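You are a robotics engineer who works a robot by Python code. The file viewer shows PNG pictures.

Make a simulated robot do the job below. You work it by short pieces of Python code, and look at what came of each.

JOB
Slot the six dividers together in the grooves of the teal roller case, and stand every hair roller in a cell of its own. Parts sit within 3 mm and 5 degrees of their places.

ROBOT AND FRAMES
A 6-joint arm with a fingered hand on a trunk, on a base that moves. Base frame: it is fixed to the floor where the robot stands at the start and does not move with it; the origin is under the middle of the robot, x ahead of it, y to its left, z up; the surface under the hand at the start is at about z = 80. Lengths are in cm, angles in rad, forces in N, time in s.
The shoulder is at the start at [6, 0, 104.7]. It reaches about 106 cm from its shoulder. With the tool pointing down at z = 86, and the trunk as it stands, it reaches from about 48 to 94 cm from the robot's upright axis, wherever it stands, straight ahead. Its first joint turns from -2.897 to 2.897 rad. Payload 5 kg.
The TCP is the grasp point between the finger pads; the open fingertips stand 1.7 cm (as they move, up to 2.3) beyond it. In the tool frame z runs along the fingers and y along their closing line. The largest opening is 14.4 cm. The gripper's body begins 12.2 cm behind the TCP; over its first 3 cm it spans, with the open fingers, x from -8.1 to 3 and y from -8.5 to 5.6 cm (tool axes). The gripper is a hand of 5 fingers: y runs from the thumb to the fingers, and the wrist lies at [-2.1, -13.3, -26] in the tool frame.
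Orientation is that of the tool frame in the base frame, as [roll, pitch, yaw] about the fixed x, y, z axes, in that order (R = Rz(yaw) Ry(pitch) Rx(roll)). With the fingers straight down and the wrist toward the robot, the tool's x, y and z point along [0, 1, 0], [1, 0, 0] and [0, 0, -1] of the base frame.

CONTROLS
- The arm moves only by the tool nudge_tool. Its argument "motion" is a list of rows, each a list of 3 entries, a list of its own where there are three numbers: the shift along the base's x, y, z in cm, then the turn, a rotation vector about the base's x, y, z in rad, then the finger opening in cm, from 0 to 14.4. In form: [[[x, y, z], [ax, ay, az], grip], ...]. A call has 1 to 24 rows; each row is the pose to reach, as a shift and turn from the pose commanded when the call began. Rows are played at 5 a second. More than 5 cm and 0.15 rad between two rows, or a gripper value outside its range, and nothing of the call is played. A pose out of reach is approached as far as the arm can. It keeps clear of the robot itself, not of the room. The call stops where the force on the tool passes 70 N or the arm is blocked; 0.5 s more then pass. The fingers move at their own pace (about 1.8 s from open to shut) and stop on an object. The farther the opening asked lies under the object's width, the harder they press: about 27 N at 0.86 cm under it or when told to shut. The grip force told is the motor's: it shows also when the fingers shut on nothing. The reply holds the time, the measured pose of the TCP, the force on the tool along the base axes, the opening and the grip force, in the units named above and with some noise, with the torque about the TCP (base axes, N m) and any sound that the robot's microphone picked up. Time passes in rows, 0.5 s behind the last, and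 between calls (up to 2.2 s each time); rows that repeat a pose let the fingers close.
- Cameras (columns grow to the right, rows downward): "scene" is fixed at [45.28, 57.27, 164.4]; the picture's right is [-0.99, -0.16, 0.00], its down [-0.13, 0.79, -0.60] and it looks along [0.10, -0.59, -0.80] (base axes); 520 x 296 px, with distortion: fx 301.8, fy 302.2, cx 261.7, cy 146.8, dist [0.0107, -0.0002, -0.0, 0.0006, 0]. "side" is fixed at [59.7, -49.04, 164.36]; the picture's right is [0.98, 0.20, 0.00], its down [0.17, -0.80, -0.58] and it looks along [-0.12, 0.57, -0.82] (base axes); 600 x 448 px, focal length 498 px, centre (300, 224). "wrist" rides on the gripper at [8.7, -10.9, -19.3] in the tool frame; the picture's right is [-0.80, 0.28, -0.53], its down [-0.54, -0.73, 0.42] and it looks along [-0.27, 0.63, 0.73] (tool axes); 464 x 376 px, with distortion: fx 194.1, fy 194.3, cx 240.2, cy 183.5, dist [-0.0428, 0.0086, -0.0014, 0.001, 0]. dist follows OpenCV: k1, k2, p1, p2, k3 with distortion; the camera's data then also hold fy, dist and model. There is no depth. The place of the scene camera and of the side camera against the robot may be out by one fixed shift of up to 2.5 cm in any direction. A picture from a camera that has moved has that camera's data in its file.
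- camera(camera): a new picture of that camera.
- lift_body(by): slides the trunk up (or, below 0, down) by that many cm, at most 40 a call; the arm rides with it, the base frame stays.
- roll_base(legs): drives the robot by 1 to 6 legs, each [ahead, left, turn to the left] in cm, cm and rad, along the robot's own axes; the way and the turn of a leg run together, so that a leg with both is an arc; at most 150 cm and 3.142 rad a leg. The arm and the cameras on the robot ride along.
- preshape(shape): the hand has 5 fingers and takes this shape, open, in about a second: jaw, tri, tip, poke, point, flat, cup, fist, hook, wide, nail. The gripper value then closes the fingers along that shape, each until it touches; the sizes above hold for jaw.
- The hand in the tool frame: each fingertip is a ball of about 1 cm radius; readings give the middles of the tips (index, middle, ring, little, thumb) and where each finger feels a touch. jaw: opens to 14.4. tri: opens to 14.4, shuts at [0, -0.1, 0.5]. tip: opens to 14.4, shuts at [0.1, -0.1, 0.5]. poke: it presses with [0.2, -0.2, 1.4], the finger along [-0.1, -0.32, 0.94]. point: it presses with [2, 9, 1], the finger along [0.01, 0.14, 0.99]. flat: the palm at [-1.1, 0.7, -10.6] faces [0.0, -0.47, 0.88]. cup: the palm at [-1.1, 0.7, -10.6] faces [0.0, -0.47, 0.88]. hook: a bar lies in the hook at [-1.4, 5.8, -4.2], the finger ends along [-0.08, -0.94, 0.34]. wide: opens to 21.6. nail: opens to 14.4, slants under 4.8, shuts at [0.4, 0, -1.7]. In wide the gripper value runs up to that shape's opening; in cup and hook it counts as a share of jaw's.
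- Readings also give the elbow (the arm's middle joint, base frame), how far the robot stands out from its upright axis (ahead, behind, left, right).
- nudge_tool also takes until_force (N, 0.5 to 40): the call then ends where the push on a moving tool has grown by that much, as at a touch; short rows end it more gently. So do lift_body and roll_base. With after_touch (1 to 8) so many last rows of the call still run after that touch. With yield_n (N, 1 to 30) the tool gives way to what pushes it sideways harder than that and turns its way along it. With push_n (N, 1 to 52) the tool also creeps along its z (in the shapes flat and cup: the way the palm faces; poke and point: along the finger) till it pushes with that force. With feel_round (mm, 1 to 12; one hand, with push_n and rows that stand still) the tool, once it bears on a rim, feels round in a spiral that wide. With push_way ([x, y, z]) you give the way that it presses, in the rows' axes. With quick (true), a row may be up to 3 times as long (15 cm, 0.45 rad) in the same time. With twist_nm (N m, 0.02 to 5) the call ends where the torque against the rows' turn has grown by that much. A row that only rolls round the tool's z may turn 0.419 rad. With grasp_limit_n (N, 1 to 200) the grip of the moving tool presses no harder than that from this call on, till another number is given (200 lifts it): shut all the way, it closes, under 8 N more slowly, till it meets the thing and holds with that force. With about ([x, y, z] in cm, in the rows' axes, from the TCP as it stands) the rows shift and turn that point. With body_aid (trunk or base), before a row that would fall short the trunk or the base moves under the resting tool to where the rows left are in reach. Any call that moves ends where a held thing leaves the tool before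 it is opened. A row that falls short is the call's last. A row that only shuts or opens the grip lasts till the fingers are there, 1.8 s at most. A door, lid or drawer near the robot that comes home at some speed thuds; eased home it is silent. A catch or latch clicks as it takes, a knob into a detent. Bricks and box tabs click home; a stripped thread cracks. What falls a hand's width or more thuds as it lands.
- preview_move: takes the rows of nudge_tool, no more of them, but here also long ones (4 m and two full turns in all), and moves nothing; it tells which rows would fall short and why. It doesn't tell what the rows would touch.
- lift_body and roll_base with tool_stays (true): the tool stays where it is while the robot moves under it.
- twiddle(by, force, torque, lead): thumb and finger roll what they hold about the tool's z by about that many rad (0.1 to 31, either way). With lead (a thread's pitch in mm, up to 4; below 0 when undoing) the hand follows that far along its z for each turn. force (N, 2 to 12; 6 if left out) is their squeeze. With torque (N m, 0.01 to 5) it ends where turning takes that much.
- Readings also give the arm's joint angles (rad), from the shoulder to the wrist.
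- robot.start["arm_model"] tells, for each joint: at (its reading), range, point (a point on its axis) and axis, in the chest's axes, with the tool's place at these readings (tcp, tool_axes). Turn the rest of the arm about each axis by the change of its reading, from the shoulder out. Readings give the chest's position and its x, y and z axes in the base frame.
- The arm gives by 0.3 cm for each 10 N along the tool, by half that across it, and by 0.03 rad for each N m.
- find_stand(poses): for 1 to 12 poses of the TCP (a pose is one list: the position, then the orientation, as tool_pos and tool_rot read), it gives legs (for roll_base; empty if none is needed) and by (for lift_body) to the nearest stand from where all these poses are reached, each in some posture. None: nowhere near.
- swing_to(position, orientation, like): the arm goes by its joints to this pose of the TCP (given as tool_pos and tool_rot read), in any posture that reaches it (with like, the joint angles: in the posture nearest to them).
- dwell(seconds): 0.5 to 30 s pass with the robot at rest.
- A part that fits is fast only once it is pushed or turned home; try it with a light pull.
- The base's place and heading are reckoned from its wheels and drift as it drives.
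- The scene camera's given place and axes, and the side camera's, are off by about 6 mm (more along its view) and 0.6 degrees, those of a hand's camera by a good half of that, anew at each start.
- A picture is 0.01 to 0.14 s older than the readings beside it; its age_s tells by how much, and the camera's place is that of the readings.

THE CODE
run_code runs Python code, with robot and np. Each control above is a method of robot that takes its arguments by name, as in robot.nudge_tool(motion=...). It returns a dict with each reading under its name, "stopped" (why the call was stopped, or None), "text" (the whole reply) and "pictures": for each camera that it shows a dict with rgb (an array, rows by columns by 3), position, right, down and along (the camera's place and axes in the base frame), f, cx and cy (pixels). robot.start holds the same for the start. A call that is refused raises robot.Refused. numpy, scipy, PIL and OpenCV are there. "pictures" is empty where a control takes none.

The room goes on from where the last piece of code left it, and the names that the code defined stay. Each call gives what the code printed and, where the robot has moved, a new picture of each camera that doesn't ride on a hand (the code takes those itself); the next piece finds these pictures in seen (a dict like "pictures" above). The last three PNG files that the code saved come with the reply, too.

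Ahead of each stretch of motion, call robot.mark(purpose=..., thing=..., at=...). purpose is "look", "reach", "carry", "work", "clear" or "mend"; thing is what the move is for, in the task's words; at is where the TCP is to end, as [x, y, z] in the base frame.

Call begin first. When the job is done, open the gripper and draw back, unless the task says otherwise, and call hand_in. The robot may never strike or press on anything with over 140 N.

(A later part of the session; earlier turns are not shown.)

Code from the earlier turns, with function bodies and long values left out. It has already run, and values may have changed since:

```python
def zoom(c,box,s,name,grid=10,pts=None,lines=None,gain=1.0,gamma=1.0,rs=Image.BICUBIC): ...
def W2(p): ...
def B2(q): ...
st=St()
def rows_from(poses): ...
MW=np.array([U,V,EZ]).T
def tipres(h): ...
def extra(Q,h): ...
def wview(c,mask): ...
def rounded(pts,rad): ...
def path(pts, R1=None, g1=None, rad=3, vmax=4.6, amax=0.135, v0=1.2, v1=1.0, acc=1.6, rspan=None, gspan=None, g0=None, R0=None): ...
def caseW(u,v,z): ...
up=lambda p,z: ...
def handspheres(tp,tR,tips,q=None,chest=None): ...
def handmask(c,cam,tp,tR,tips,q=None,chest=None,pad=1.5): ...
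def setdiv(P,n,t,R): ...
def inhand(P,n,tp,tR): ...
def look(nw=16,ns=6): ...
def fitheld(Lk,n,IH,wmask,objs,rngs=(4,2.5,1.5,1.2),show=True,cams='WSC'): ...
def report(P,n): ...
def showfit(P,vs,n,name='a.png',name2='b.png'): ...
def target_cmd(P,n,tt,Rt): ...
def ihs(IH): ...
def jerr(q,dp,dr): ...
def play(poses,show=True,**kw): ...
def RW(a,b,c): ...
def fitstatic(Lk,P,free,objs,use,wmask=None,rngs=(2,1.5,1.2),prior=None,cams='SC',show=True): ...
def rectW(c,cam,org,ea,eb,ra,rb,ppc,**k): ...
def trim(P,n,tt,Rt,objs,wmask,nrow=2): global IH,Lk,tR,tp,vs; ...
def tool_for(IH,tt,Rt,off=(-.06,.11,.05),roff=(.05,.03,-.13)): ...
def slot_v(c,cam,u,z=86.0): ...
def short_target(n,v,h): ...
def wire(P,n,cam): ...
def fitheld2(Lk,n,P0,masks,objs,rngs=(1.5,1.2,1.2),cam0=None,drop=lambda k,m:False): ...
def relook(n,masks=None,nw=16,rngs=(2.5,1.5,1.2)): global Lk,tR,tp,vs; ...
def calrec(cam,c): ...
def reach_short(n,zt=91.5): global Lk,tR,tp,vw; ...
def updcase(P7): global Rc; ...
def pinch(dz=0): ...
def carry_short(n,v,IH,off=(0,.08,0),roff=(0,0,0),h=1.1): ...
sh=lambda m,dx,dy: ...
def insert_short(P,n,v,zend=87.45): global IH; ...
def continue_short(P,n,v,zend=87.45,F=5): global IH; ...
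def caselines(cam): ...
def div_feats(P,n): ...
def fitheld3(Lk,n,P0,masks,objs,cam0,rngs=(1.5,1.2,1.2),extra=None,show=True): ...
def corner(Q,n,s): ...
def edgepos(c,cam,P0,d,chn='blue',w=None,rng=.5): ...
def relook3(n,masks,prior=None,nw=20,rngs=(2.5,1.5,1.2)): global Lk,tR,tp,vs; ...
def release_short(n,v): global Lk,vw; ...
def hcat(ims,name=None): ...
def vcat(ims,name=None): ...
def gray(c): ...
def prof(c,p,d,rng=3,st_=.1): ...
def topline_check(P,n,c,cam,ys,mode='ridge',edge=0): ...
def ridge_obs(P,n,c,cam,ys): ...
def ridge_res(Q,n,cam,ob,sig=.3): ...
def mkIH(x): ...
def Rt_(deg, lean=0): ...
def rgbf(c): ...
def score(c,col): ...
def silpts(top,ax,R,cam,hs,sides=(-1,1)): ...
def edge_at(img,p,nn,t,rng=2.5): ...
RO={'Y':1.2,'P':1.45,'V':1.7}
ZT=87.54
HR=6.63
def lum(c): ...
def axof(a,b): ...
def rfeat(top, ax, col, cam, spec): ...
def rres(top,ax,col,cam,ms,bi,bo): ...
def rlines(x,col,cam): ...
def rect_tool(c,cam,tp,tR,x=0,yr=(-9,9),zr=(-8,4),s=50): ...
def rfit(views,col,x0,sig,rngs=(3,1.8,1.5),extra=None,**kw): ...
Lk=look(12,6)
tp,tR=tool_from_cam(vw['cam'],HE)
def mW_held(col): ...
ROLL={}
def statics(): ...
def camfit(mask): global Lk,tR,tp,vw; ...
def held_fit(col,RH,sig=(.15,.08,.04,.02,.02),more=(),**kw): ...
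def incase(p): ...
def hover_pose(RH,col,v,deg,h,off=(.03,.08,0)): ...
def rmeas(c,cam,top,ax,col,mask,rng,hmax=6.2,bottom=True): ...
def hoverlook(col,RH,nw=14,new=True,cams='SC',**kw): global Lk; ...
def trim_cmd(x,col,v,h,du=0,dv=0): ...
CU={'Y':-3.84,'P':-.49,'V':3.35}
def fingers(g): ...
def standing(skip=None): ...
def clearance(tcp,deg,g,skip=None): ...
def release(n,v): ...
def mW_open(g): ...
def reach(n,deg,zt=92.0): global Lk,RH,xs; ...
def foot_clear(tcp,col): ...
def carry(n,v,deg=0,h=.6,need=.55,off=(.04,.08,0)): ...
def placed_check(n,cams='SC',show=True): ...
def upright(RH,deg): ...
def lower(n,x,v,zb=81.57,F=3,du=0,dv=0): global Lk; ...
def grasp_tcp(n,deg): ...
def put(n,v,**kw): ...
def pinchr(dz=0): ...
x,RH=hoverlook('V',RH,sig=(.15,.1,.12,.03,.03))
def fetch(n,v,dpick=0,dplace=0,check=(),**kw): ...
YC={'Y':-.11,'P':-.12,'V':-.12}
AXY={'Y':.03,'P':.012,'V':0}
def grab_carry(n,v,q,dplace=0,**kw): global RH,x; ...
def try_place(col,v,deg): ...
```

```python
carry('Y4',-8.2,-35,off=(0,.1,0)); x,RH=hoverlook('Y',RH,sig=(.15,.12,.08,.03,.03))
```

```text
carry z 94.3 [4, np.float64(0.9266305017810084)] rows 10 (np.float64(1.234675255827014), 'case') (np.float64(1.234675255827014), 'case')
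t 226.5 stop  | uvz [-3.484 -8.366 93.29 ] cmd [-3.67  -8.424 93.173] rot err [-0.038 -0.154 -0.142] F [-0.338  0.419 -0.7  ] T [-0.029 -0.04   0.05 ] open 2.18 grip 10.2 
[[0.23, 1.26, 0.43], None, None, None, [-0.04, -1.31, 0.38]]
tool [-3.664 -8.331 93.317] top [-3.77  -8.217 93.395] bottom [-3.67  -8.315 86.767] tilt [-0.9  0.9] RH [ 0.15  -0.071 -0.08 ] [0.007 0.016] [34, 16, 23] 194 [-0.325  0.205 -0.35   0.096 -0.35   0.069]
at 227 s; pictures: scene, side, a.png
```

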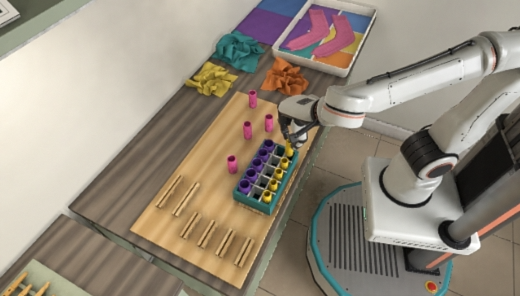

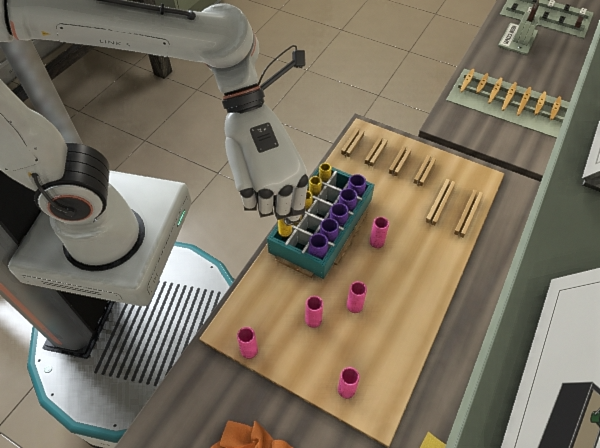

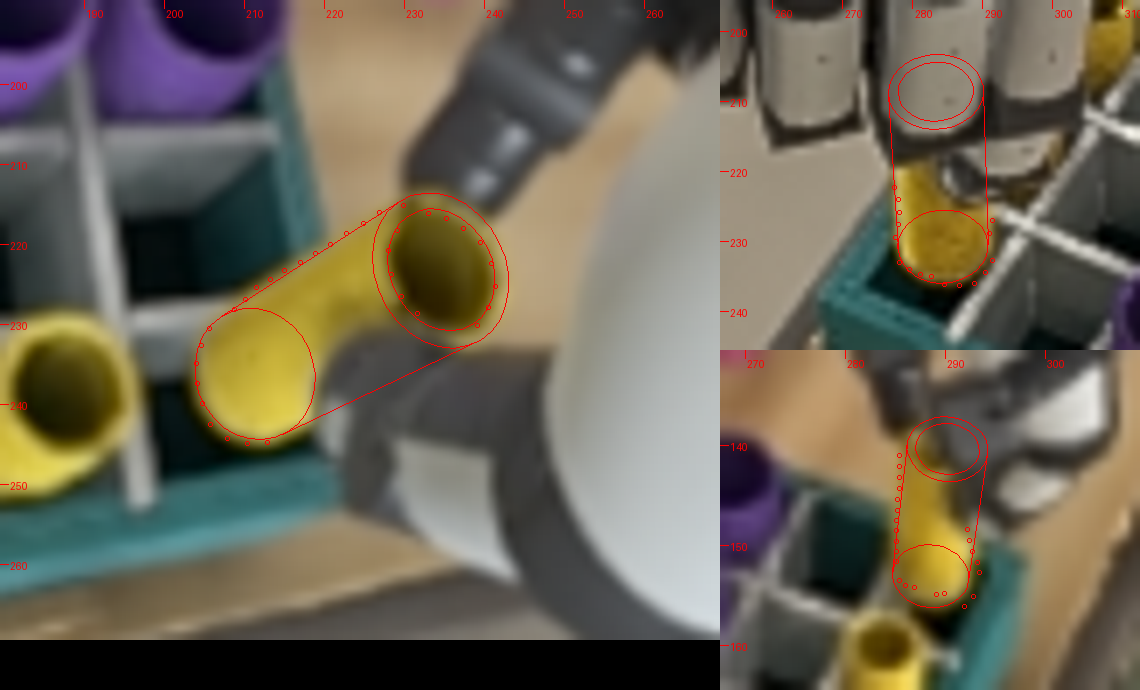

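```python
put('Y4',-8.2,du=0)
RH=(np.array([.1,-.1,-.1]),np.array([0,.01,-1.]))
def try_pair(n,dp,v,deg):
    ph,Rv=hover_pose(RH,'P',v,deg,.6); pg=B2(grasp_tcp(n,dp)); Rp=Rt_(dp)
    poses=[(up(st.cp,92),st.cR,4),(up(pg,92),Rp,4),(pg,Rp,4),(up(pg,96),Rp,4),(up(ph,96),Rv,4),(ph,Rv,4),(ph-[0,0,5.1],Rv,4)]
    t=robot.preview_move(motion=rows_from(poses))['text'].split('\n')[0]
    return t[:130],clearance(W2(pg),dp,4.4,n),clearance(W2(ph)-[0,0,5.05],deg,3.9)
for a in[('P1',-60,-8.2,-90),('P1',-60,-8.2,-75),('P2',-75,0,-90),('P5',-60,8.2,-90),('P5',-60,8.2,-75),('P4',-48,-4.1,-48),('P3',-48,4.1,-48)]: print(a,try_pair(*a))
```

```text
trim [-0.073  0.021 -0.468]
t 229.9 stop stopped in row 13: the force on the tool changed by as much as was ask | uvz [-3.652 -8.23  88.34 ] cmd [-3.743 -8.403 88.34 ] rot err [-0.072 -0.051 -0.255] F [0.287 0.088 2.3  ] T [ 0.013  0.025 -0.01 ] open 2.01 grip 10.3 
[[0.21, 1.2, 0.67], None, None, None, [0.14, -1.2, 0.43]]
top [-3.74  -8.086 88.308] foot z 81.68 RH [ 0.205 -0.028 -0.085] [0.008 0.036] 18
t 231.4 stop  | uvz [-3.7   -8.276 88.12 ] cmd [-3.743 -8.403 88.34 ] rot err [-0.072 -0.051 -0.255] F [0.287 0.088 0.9  ] T [-0.018  0.026  0.01 ] open 3.46 grip 0.0 
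None
('P1', -60, -8.2, -90) ('every row is in reach', (np.float64(3.978270005453729), 'case'), (np.float64(0.5586674250241183), 'case'))
('P1', -60, -8.2, -75) ('every row is in reach', (np.float64(3.978270005453729), 'case'), (np.float64(0.09755181959185144), 'Y3'))
('P2', -75, 0, -90) ('every row is in reach', (np.float64(4.234703057872048), 'P1'), (np.float64(0.531004983291757), 'case'))
('P5', -60, 8.2, -90) ('every row is in reach', (np.float64(2.7110083624047165), 'case'), (np.float64(0.531004983291757), 'case'))
('P5', -60, 8.2, -75) ('every row is in reach', (np.float64(2.7110083624047165), 'case'), (np.float64(0.09484565844004256), 'V5'))
('P4', -48, -4.1, -48) ('every row is in reach', (np.float64(9.616679031865074), 'P1'), (np.float64(-0.8589950167082543), 'V1'))
('P3', -48, 4.1, -48) ('every row is in reach', (np.float64(6.292100131004377), 'P1'), (np.float64(-0.8589950167082543), 'V2'))
at 231 s; pictures: scene, side, b.png
```

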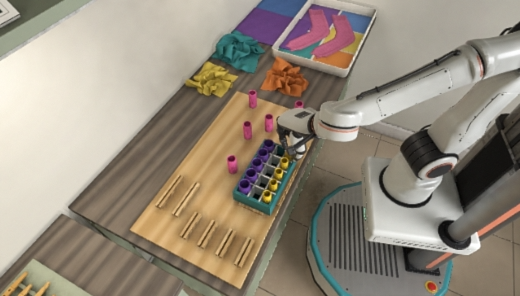

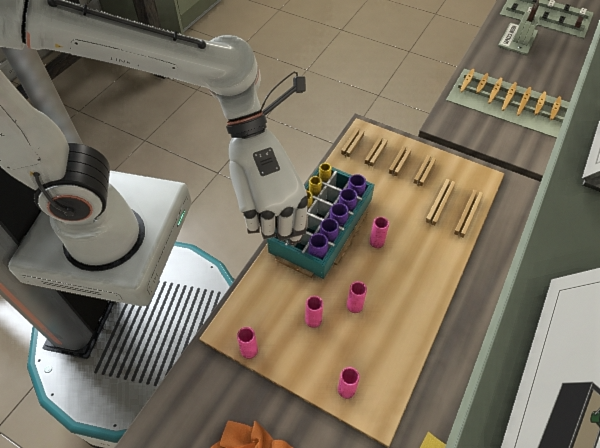

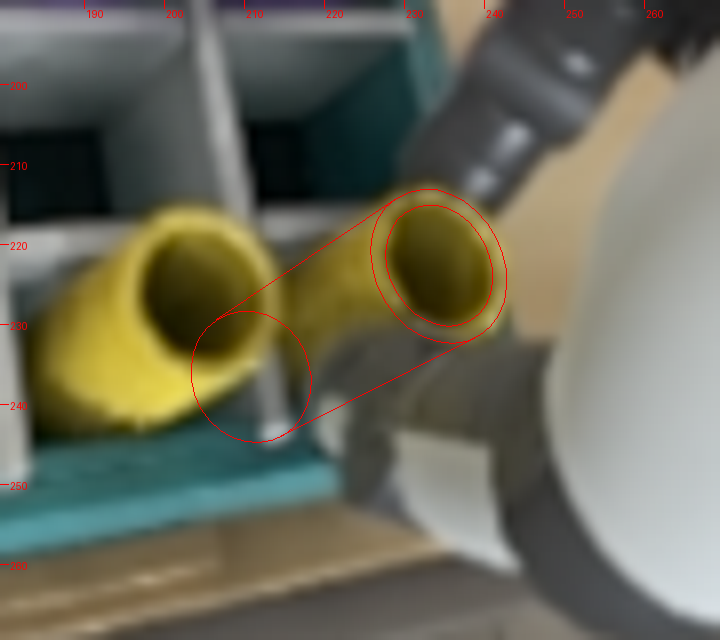

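```python
st.cp=st.cp-[0,0,.15]
sav=dict(ROLL)
for m,v in(('P1',-8.2),('P2',0),('P5',8.2)): ROLL[m]=caseW(CU['P'],v,0)[:2]
for z in(88.2,88.6,88.8,89.0,89.2,89.4,89.8):
    row=[]
    for d in(-56,-52,-48,-44,-40):
        R=MW.T@Rt_(d); tcp=np.r_[caseW(CU['P'],4.1,0)[:2],z]-R@[.1,-.1,0]; c=clearance(tcp,d,3.4); row.append((d,round(float(c[0]),2),c[1]))
    print(z,row)
ROLL.clear(); ROLL.update(sav)
fetch('P1',-8.2,dpick=-65,dplace=-90,check=['Y4'],off=(.03,.1,0))
```

```text
88.2 [(-56, -0.59, 'V2'), (-52, -0.66, 'V2'), (-48, -0.68, 'V2'), (-44, -0.67, 'V2'), (-40, -0.63, 'V2')]
88.6 [(-56, -0.27, 'V2'), (-52, -0.3, 'V2'), (-48, -0.32, 'V2'), (-44, -0.31, 'V2'), (-40, -0.29, 'V2')]
88.8 [(-56, -0.1, 'V2'), (-52, -0.16, 'V2'), (-48, -0.18, 'V2'), (-44, -0.17, 'V2'), (-40, -0.19, 'Y1')]
89.0 [(-56, 0.04, 'V2'), (-52, -0.01, 'V2'), (-48, -0.02, 'V2'), (-44, -0.02, 'V2'), (-40, -0.13, 'Y1')]
89.2 [(-56, 0.14, 'P5'), (-52, 0.16, 'V2'), (-48, 0.14, 'V2'), (-44, 0.12, 'Y1'), (-40, -0.04, 'V5')]
89.4 [(-56, 0.23, 'P2'), (-52, 0.33, 'V2'), (-48, 0.32, 'V2'), (-44, 0.21, 'V5'), (-40, 0.06, 'V5')]
89.8 [(-56, 0.47, 'P2'), (-52, 0.6, 'P2'), (-48, 0.59, 'V5'), (-44, 0.45, 'V5'), (-40, 0.33, 'V5')]
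rows 8 clear (np.float64(2.410105530125567), 'Y4')
t 233.5 stop  | uvz [  8.498 -19.223  87.39 ] cmd [  8.333 -19.291  87.36 ] rot err [0.159 0.011 0.179] F [-1.198 -1.206 -0.5  ] T [ 0.002 -0.041 -0.01 ] open 4.25 grip 0.0 
tool [  8.426 -19.158  87.493] 59 roller moved [-0.032 -0.103] in tool [-0.074 -0.011 -0.047] 33
placed Y4 off [ 0.   -0.06] top z 88.27 [0, 22]
q2 [-0.047 -0.046 -0.108]
t 235.0 stop  | uvz [  8.482 -19.207  87.38 ] cmd [  8.333 -19.291  87.36 ] rot err [0.159 0.011 0.179] F [-0.132 -0.25   0.9  ] T [-0.007 -0.012  0.   ] open 2.32 grip 9.6 
[[-0.11, 2.08, 0.62], [0.02, -2.45, 0.48]] [[-0.01, 1.37, 0.62], None, None, None, [-0.06, -1.57, 0.47]]
carry z 96.3 [4, 1.6] rows 9 (np.float64(0.6719210756981255), 'Y4') (np.float64(0.9344852874312984), 'V1')
t 237.3 stop  | uvz [-0.298 -8.317 93.21 ] cmd [-0.434 -8.393 93.163] rot err [-0.091  0.    -0.261] F [-0.073  0.919 -0.1  ] T [ 0.021 -0.035 -0.01 ] open 2.32 grip 10.0 
[[-0.05, 1.29, 0.63], None, None, None, [0.01, -1.63, 0.38]]
tool [-0.429 -8.176 93.176] top [-0.517 -8.081 93.324] bottom [-0.528 -8.222 86.695] tilt [0.1 1.2] RH [ 0.045 -0.13  -0.15 ] [ 0.003 -0.001] [33, 30, 31] 163 [-0.573  0.198 -0.453  0.249 -0.439 -0.064]
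at 237 s; pictures: scene, side, b.png, a.png
```

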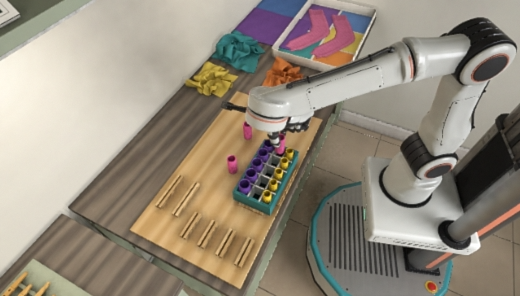

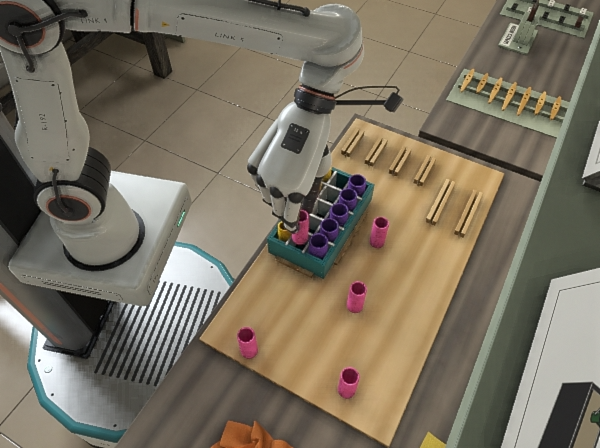

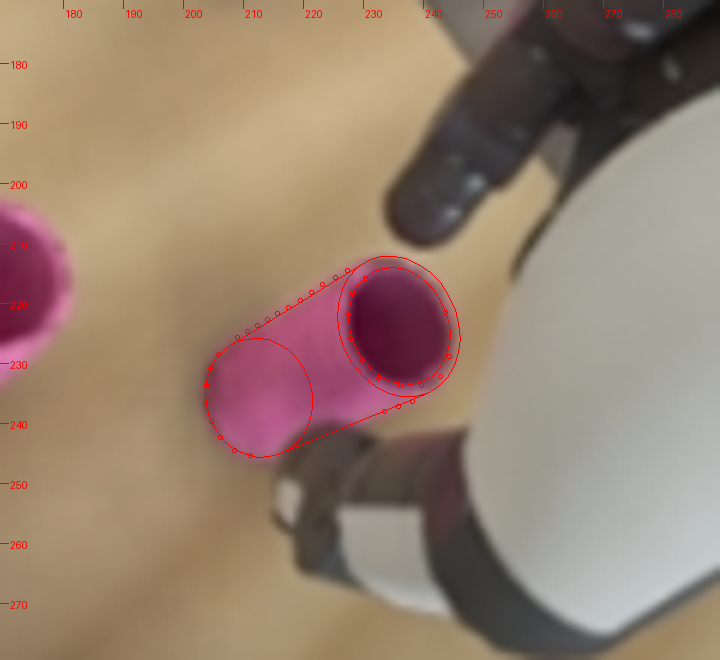

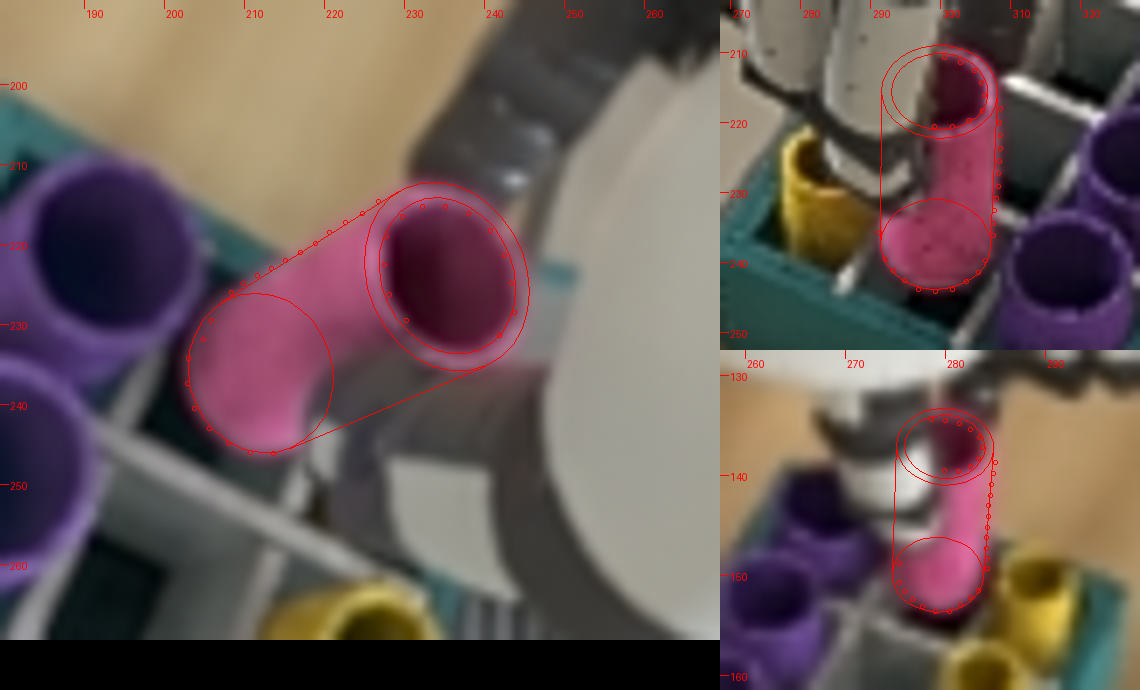

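```python
put('P1',-8.2)
fetch('P2',0,dpick=-90,dplace=-90,check=['P1'],off=(0,.15,0))
```

```text
trim [ 0.027 -0.115 -0.401]
t 240.1 stop  | uvz [-0.334 -8.506 88.23 ] cmd [-0.407 -8.508 88.032] rot err [ 0.247 -0.017 -0.145] F [-0.478 -0.147  1.6  ] T [ 0.018 -0.057 -0.01 ] open 2.32 grip 10.0 
[[0.08, 1.33, 0.58], None, None, None, [-0.02, -1.64, 0.44]]
top [-0.473 -8.224 88.311] foot z 81.68 RH [ 0.016 -0.141 -0.152] [0.002 0.002] 15
t 241.6 stop  | uvz [-0.204 -8.351 88.01 ] cmd [-0.407 -8.508 88.032] rot err [ 0.247 -0.017 -0.145] F [-0.64   1.059 -0.3  ] T [-0.015  0.016  0.02 ] open 4.12 grip 0.0 
None
rows 8 clear (np.float64(2.0799999999999956), 'V1')
t 244.3 stop  | uvz [ 13.513 -13.045  87.38 ] cmd [ 13.522 -13.164  87.36 ] rot err [ 0.263  0.114 -0.146] F [0.412 0.022 0.6  ] T [ 0.027 -0.054  0.   ] open 4.35 grip 0.0 
tool [ 13.537 -13.022  87.445] 57 roller moved [-0.067 -0.073] in tool [ 0.028  0.014 -0.093] 39
placed P1 off [ 0.04 -0.02] top z 88.33 [22, 19]
q2 [ 0.043 -0.004 -0.126]
t 246.0 stop  | uvz [ 13.501 -13.039  87.39 ] cmd [ 13.522 -13.164  87.36 ] rot err [ 0.263  0.114 -0.146] F [-0.426  0.706  0.4  ] T [ 0.035 -0.01   0.   ] open 2.15 grip 9.8 
[[0.15, 1.99, 0.63], [0.06, -2.34, 0.38]] [[0.06, 1.28, 0.61], None, None, None, [-0.01, -1.5, 0.41]]
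carry z 96.3 [4, 1.6] rows 10 (np.float64(0.6671576042059656), 'V2') (np.float64(0.9158451507002162), 'V2')
t 248.5 stop  | uvz [-0.455 -0.257 93.03 ] cmd [-0.415 -0.243 93.146] rot err [-0.091 -0.114 -0.203] F [ 0.199  0.375 -0.6  ] T [ 0.01   0.003 -0.02 ] open 2.27 grip 10.2 
[[0.04, 1.31, 0.52], None, None, None, [0.01, -1.56, 0.35]]
tool [-0.514 -0.1   93.08 ] top [-0.453  0.019 93.384] bottom [-0.424 -0.041 86.754] tilt [-0.2  0.5] RH [ 0.229 -0.153 -0.306] [0.002 0.008] [33, 22, 20] 143 [-0.597  0.346 -0.35   0.247 -0.35   0.104]
at 249 s; pictures: scene, side, b.png, a.png
```

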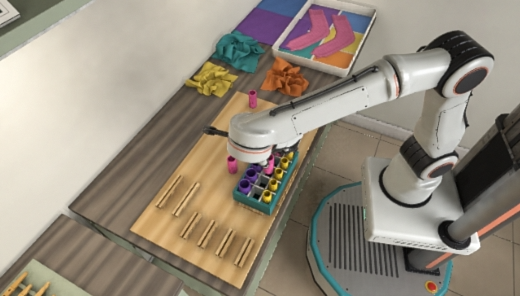

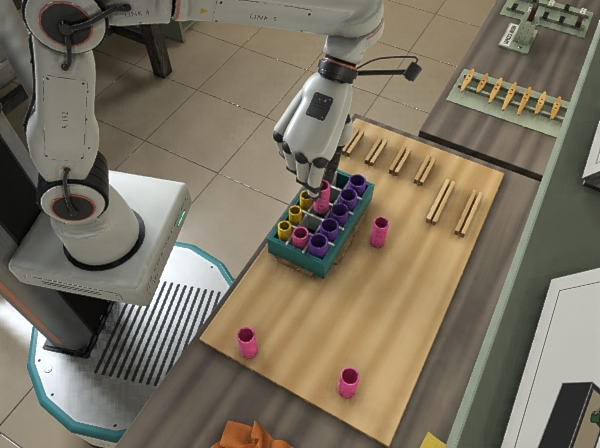

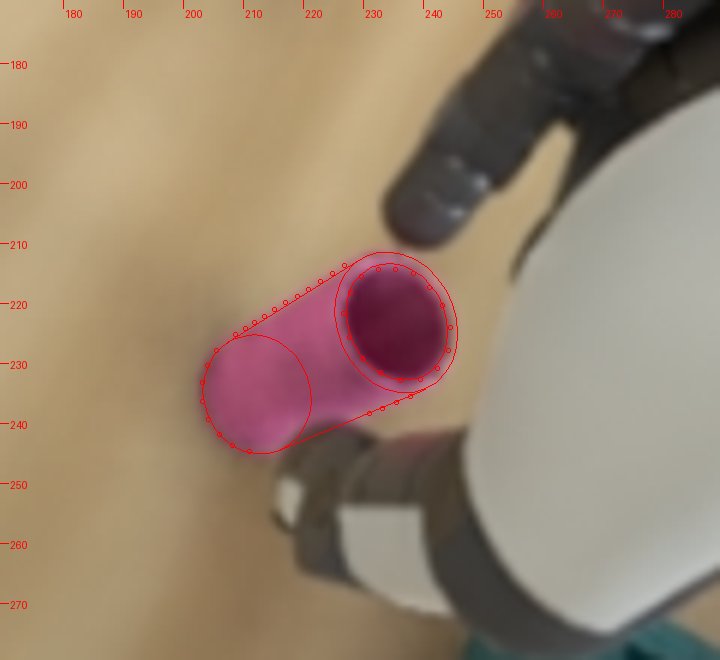

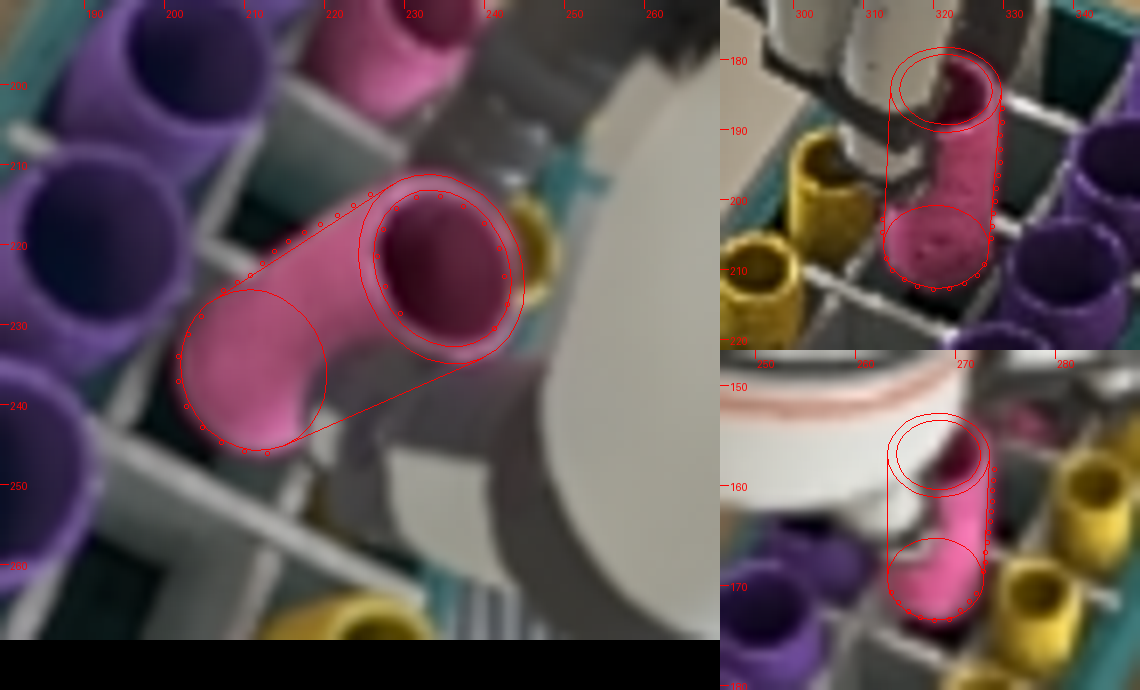

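```python
put('P2',0,zb=81.63)
fetch('P5',8.2,dpick=-90,dplace=-90,check=['P2'],off=(-.03,.15,0))
```

```text
trim [-0.038 -0.017 -0.456]
t 251.3 stop  | uvz [-0.454 -0.089 88.05 ] cmd [-0.453 -0.26  88.02 ] rot err [-0.217 -0.071 -0.204] F [0.581 0.493 2.7  ] T [ 0.019  0.006 -0.01 ] open 2.27 grip 10.1 
[[0.06, 1.35, 0.6], None, None, None, [-0.04, -1.58, 0.46]]
top [-0.459  0.048 88.421] foot z 81.79 RH [ 0.207 -0.155 -0.306] [0.001 0.024] 16
t 252.8 stop  | uvz [-0.491 -0.038 88.01 ] cmd [-0.453 -0.26  88.02 ] rot err [-0.159 -0.014 -0.146] F [-0.044 -0.537  0.2  ] T [ 0.018 -0.026 -0.01 ] open 3.87 grip 0.0 
None
rows 7 clear (np.float64(2.0346246835087394), 'V3')
t 255.5 stop  | uvz [11.537  1.371 87.37 ] cmd [11.431  1.477 87.36 ] rot err [ 0.263  0.114 -0.261] F [-0.066 -0.125  0.7  ] T [0.01  0.035 0.03 ] open 4.52 grip 0.0 
tool [11.439  1.469 87.466] 78 roller moved [-0.023 -0.038] in tool [ 0.078 -0.171 -0.061] 37
placed P2 off [-0.03  0.02] top z 88.32 [22, 22]
q2 [ 0.104 -0.205 -0.12 ]
t 257.4 stop  | uvz [11.528  1.4   87.35 ] cmd [11.431  1.477 87.36 ] rot err [ 0.149  0.114 -0.261] F [ 0.154 -0.162 -0.3  ] T [0.004 0.022 0.04 ] open 2.51 grip 9.9 
[[-0.03, 2.32, 0.55], [0.02, -2.14, 0.45]] [[0.1, 1.57, 0.47], None, None, None, [-0.15, -1.31, 0.44]]
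carry z 96.3 [4, 1.6] rows 9 (np.float64(0.6299541353389352), 'V4') (np.float64(0.8762765518868164), 'V4')
t 259.6 stop  | uvz [-0.286  8.071 93.1  ] cmd [-0.382  7.957 93.152] rot err [-0.091  0.229 -0.089] F [-0.324 -0.309  0.4  ] T [ 0.032 -0.001  0.05 ] open 2.5 grip 10.3 
[[0.15, 1.58, 0.42], None, None, None, [-0.04, -1.35, 0.41]]
tool [-0.475  8.011 93.002] top [-0.494  7.932 93.395] bottom [-0.52   7.959 86.766] tilt [ 0.2 -0.2] RH [ 0.182  0.048 -0.392] [0.008 0.021] [36, 23, 18] 105 [-0.595  0.275 -0.35   0.219 -0.35   0.069]
at 260 s; pictures: scene, side, b.png, a.png
```

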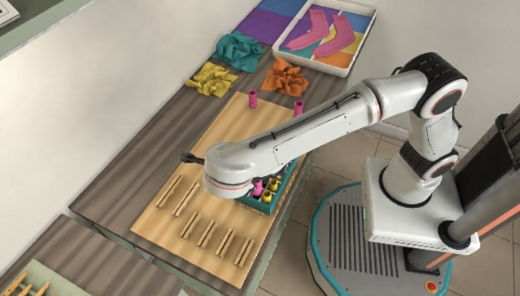

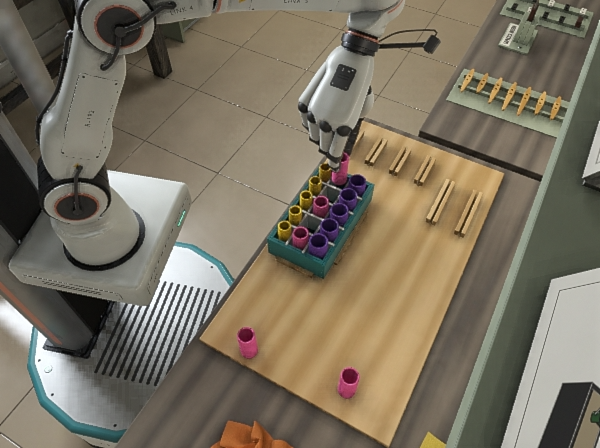

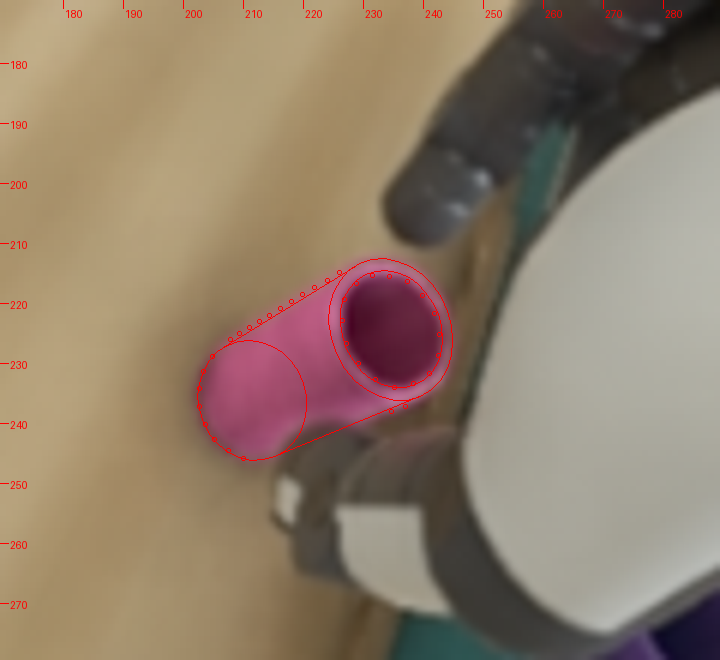

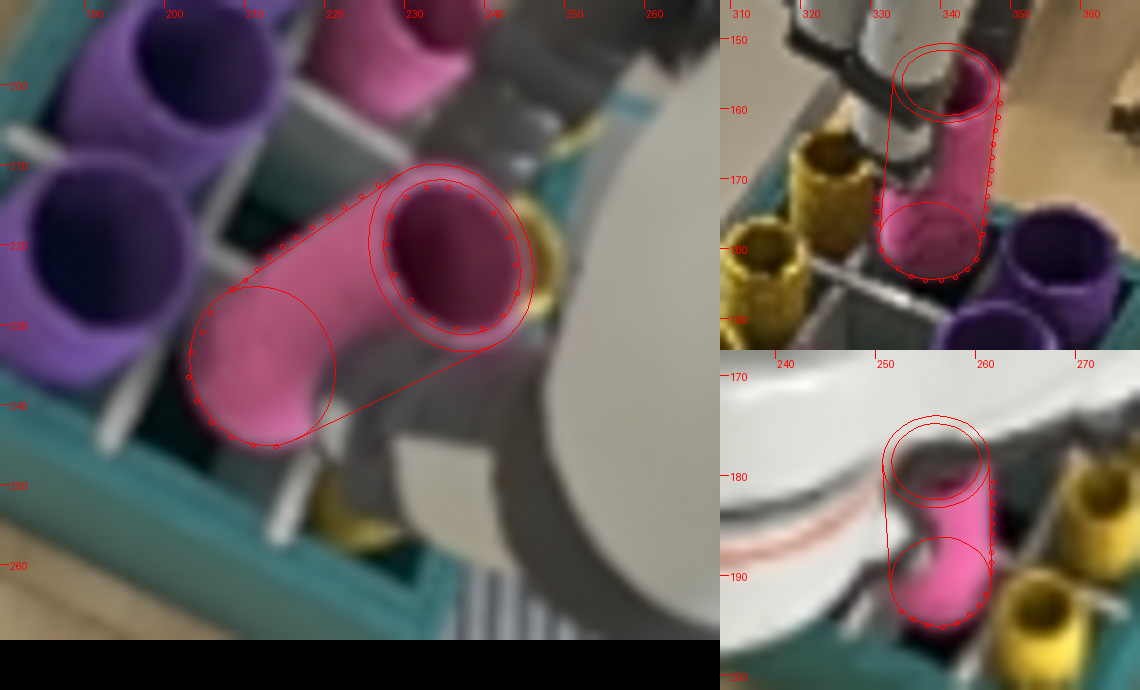

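```python
def put(n,v,zmax=81.95,**kw):
    xx,r=lower(n,x,v,**kw); e=incase(xx[:3])-[CU[n[0]],v,0]
    assert xx[2]-HR<zmax and abs(e[0])<.2 and abs(e[1])<.22,(xx,e)
    release(n,v)
put('P5',8.2,zb=81.64)
q=reach('P3',-51); placed_check('P5')
```

```text
trim [ 0.006  0.267 -0.466]
t 262.5 stop  | uvz [-0.302  8.327 88.09 ] cmd [-0.377  8.224 88.026] rot err [-0.087  0.058 -0.204] F [ 0.228  0.279 -0.4  ] T [ 0.041  0.002 -0.01 ] open 2.5 grip 9.9 
[[-0.01, 1.56, 0.47], None, None, None, [-0.19, -1.31, 0.41]]
top [-0.533  8.261 88.524] foot z 81.89 RH [ 0.129  0.053 -0.395] [0.012 0.043] 19
t 264.0 stop  | uvz [-0.295  8.34  88.07 ] cmd [-0.377  8.224 88.026] rot err [-0.087  0.058 -0.09 ] F [ 0.162  0.154 -0.2  ] T [ 0.012 -0.007  0.01 ] open 3.86 grip 0.0 
None
rows 13 clear (np.float64(2.030000000000007), 'V2')
t 267.2 stop  | uvz [ 18.876 -27.518  87.46 ] cmd [ 18.866 -27.51   87.36 ] rot err [ 0.026  0.021 -0.414] F [0.485 0.463 1.   ] T [-0.006  0.019  0.03 ] open 4.23 grip 0.1 
tool [ 18.941 -27.45   87.46 ] 24 roller moved [0.168 0.012] in tool [ 0.19  -0.057 -0.068] 40
placed P5 off [-0.1   0.07] top z 88.37 [11, 22]
at 267 s; pictures: scene, side, b.png
```

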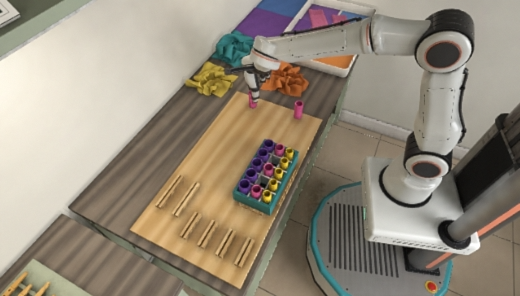

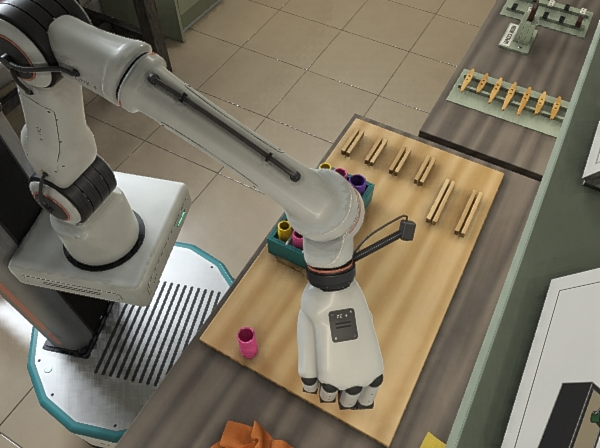

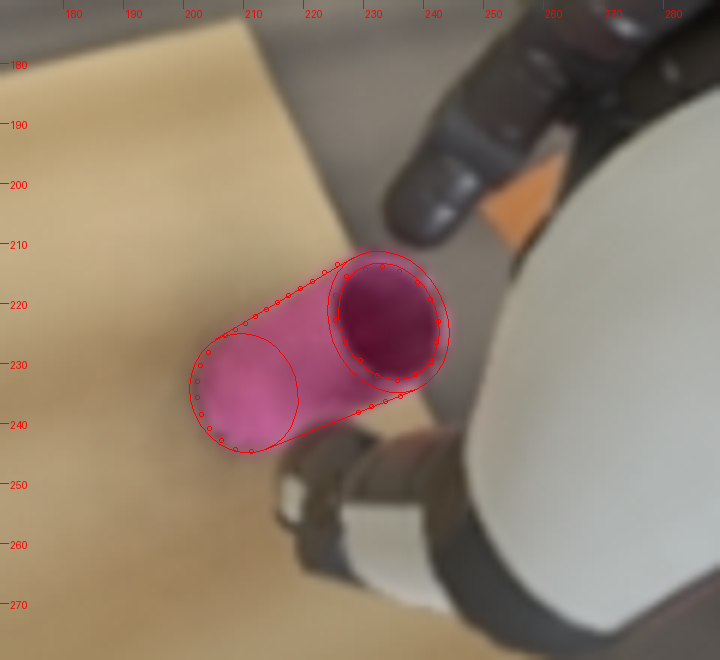

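```python
grab_carry('P3',4.1,q,dplace=-51,off=(0,.12,0))
```

```text
q2 [ 0.2  -0.07 -0.09]
t 269.4 stop  | uvz [ 18.801 -27.447  87.2  ] cmd [ 18.866 -27.51   87.36 ] rot err [0.043 0.183 0.101] F [-0.176 -0.787  1.4  ] T [0.019 0.006 0.01 ] open 2.22 grip 10.0 
[[0.06, 2.06, 0.59], [0.04, -2.39, 0.53]] [[0.03, 1.22, 0.57], None, None, None, [0.23, -1.59, 0.42]]
carry z 96.3 [4, 1.6] rows 14 (np.float64(0.6755385987476511), 'V5') (np.float64(0.9124817090014468), 'P2')
t 273.4 stop  | uvz [-0.297  3.924 93.13 ] cmd [-0.357  3.81  93.181] rot err [ 0.179 -0.003 -0.299] F [ 0.125 -0.066  0.   ] T [-0.035  0.01   0.03 ] open 2.22 grip 10.1 
[[0.08, 1.24, 0.6], None, None, None, [0.19, -1.57, 0.4]]
tool [-0.406  3.961 93.225] top [-0.52   4.372 93.47 ] bottom [-0.427  4.135 86.845] tilt [-0.8  2. ] RH [ 0.338 -0.302 -0.246] [ 0.02  -0.024] [32, 16, 19] 72 [-0.578  0.391 -0.35   0.243 -0.35   0.245]
at 273 s; pictures: scene, side, a.png
```

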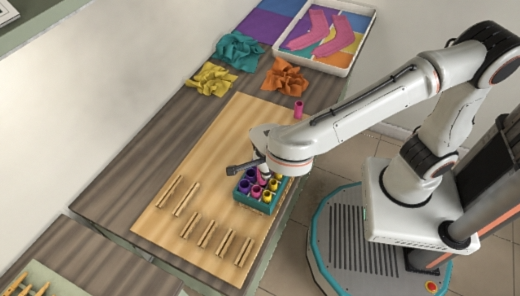

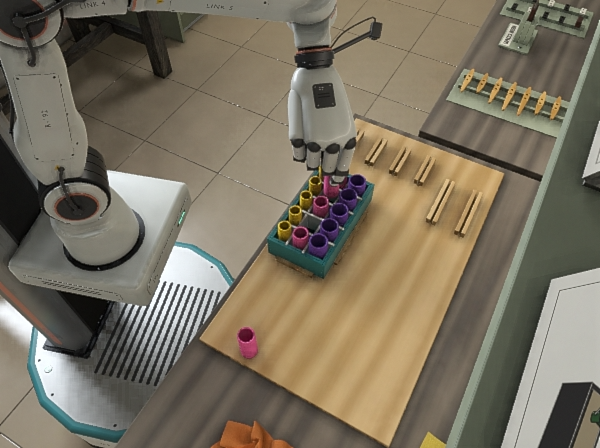

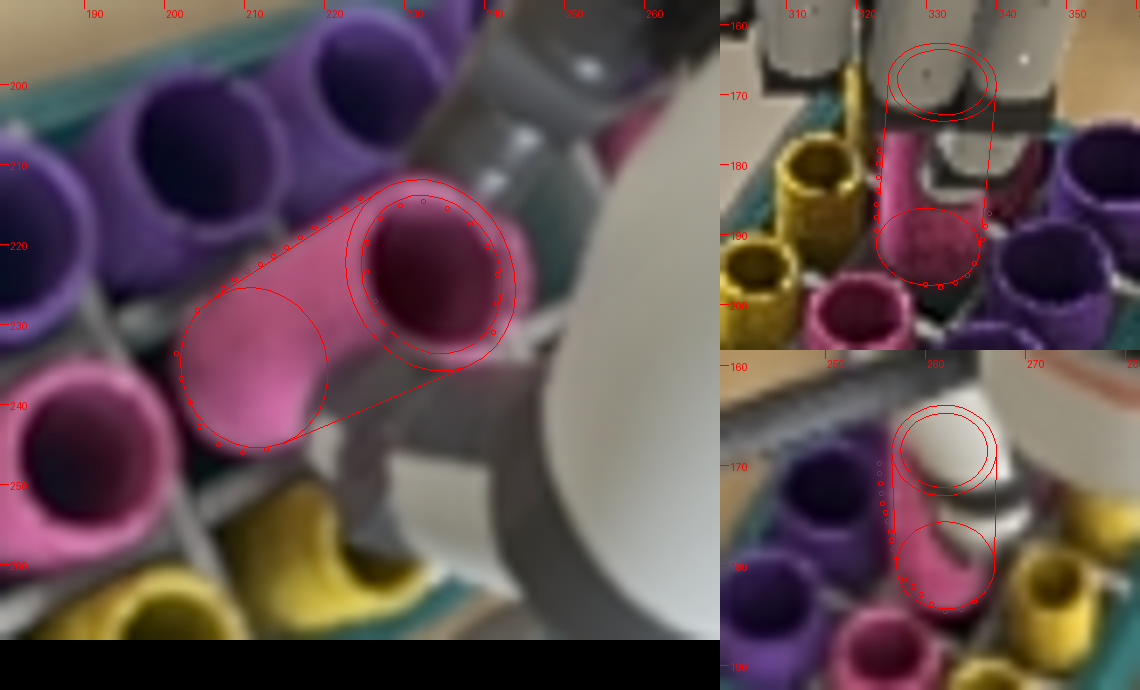

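```python
def score(c,col):
    key='sd'+col
    if key not in c:
        a=rgbf(c); R_,G_,B_=a[...,0],a[...,1],a[...,2]
        c[key]={'Y':G_*.75+R_*.25-B_*1.25,'P':np.minimum(R_*.5+B_*.5-G_,1.3*R_-.55*B_-.75*G_),'V':B_*.8+R_*.2-G_}[col]
    return c[key]
x,RH=hoverlook('P',(np.array([.2,-.15,-.12]),np.array([0,0,-1.])),new=False,sig=(.15,.12,.08,.03,.03))
for z in(89.1,89.25,89.4):
    R=MW.T@Rt_(-51); tcp=np.r_[caseW(CU['P'],4.1,0)[:2],z]-R@[RH[0][0],RH[0][1],0]; print(z,clearance(tcp,-51,2.5),clearance(tcp,-51,3.4))
```

```text
tool [-0.406  3.961 93.225] top [-0.493  4.397 93.516] bottom [-0.401  4.152 86.892] tilt [-0.8  2.1] RH [ 0.376 -0.304 -0.292] [ 0.021 -0.025] [33, 16, 19] 72 [-0.692  0.385 -0.35   0.392 -0.35   0.592]
89.1 (np.float64(0.06507122697058088), 'Y1') (np.float64(-0.0011336594436957004), 'V2')
89.25 (np.float64(0.1335893887736912), 'Y1') (np.float64(0.08238086096377117), 'P2')
89.4 (np.float64(0.21624793828763522), 'Y1') (np.float64(0.1524125407785334), 'P2')
at 273 s; pictures: a.png
```

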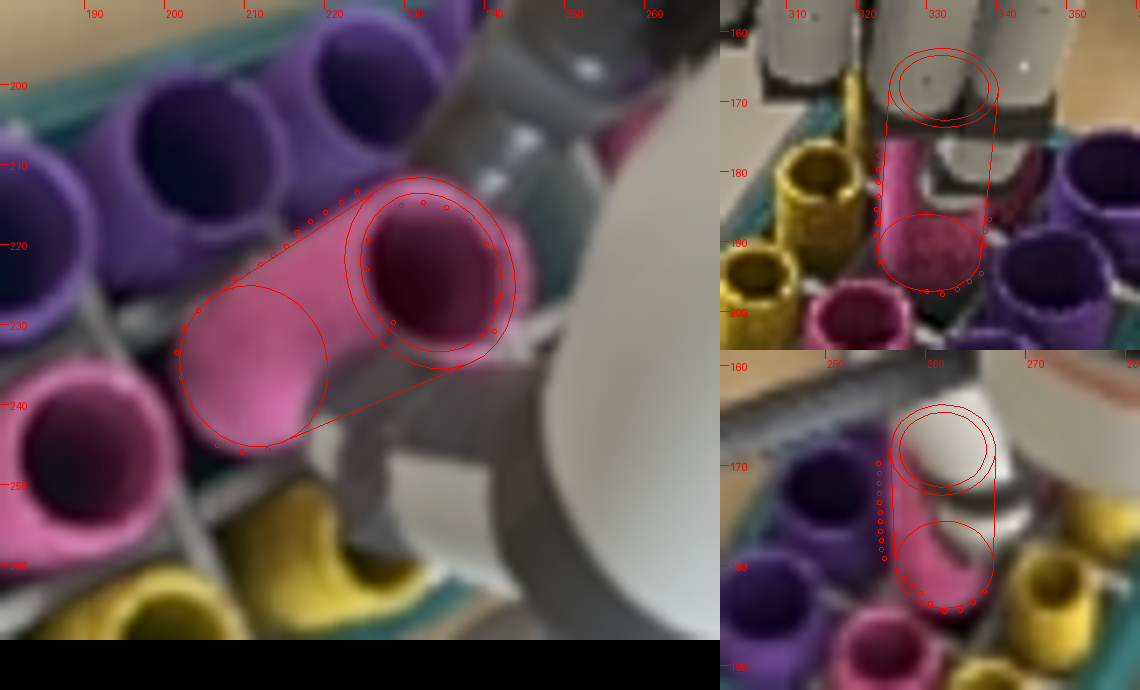

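```python
x,RH=hoverlook('P',(np.array([.2,-.15,-.12]),np.array([0,0,-1.])),new=False,cams='S',sig=(.15,.12,.06,.03,.03))
for d in(-51,-49):
  for z in(89.25,89.4):
    R=MW.T@Rt_(d); tcp=np.r_[caseW(CU['P'],4.1,0)[:2],z]-R@[RH[0][0],RH[0][1],0]; print(d,z,clearance(tcp,d,2.5),clearance(tcp,d,3.4))
```

```text
tool [-0.406  3.961 93.225] top [-0.523  4.343 93.422] bottom [-0.413  4.153 86.796] tilt [-0.9  1.6] RH [ 0.318 -0.282 -0.198] [ 0.013 -0.02 ] [32, 16] 72 [-0.532  0.384 -0.35   0.3  ]
-51 89.25 (np.float64(0.18347394542746875), 'Y1') (np.float64(0.13553755536473366), 'V2')
-51 89.4 (np.float64(0.26299580123030575), 'Y1') (np.float64(0.2047164458224503), 'P2')
-49 89.25 (np.float64(0.12140467621128526), 'Y1') (np.float64(0.12116209177600357), 'V2')
-49 89.4 (np.float64(0.20486609462909344), 'Y1') (np.float64(0.2186965947738595), 'Y1')
at 273 s; pictures: a.png
```

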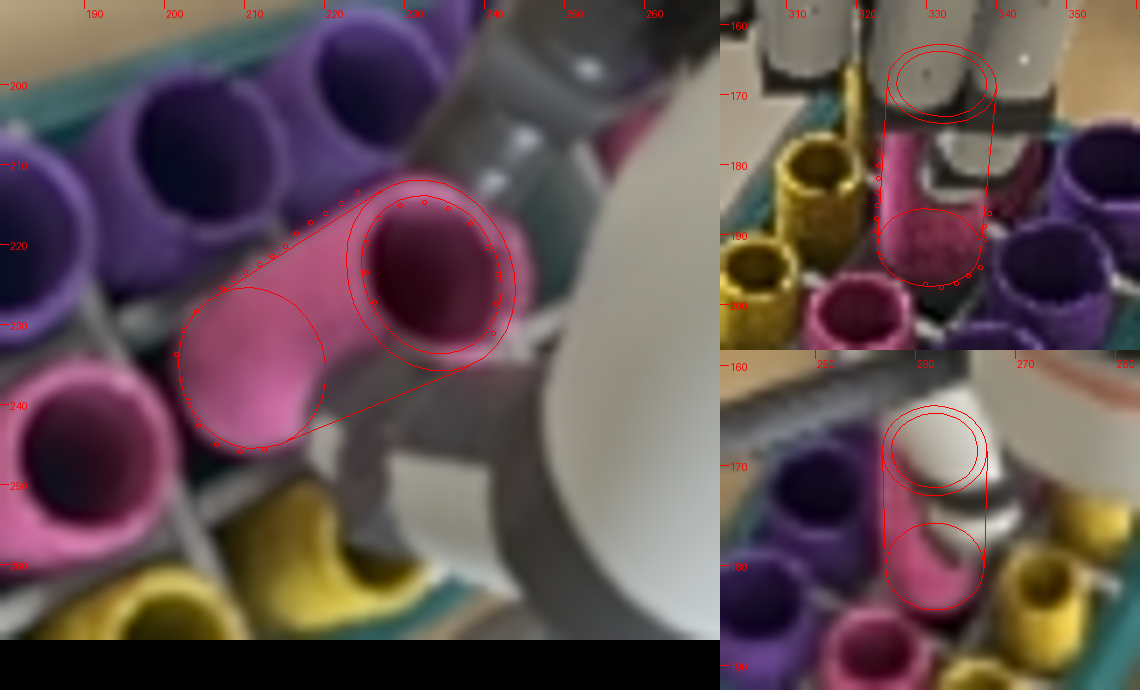

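```python
xx,r=lower('P3',x,4.1,zb=82.9); print(tp)
hcat([zoom(Lk['W'],(180,180,280,280),7,None,gamma=.8),zoom(Lk['S'],(300,160,365,225),11,None)],'b.png')
```

```text
trim [ 0.028 -0.236 -0.508]
t 275.7 stop  | uvz [-0.163  3.725 89.26 ] cmd [-0.329  3.574 89.273] rot err [-0.106 -0.066 -0.123] F [0.096 0.029 0.1  ] T [ 0.01   0.003 -0.03 ] open 2.22 grip 10.0 
[[-0.01, 1.3, 0.63], None, None, None, [0.19, -1.63, 0.37]]
top [-0.467  4.033 89.494] foot z 82.86 RH [ 0.315 -0.303 -0.202] [-0.001 -0.023] 15
[-0.34   3.642 89.283]
at 276 s; pictures: scene, side, b.png
```

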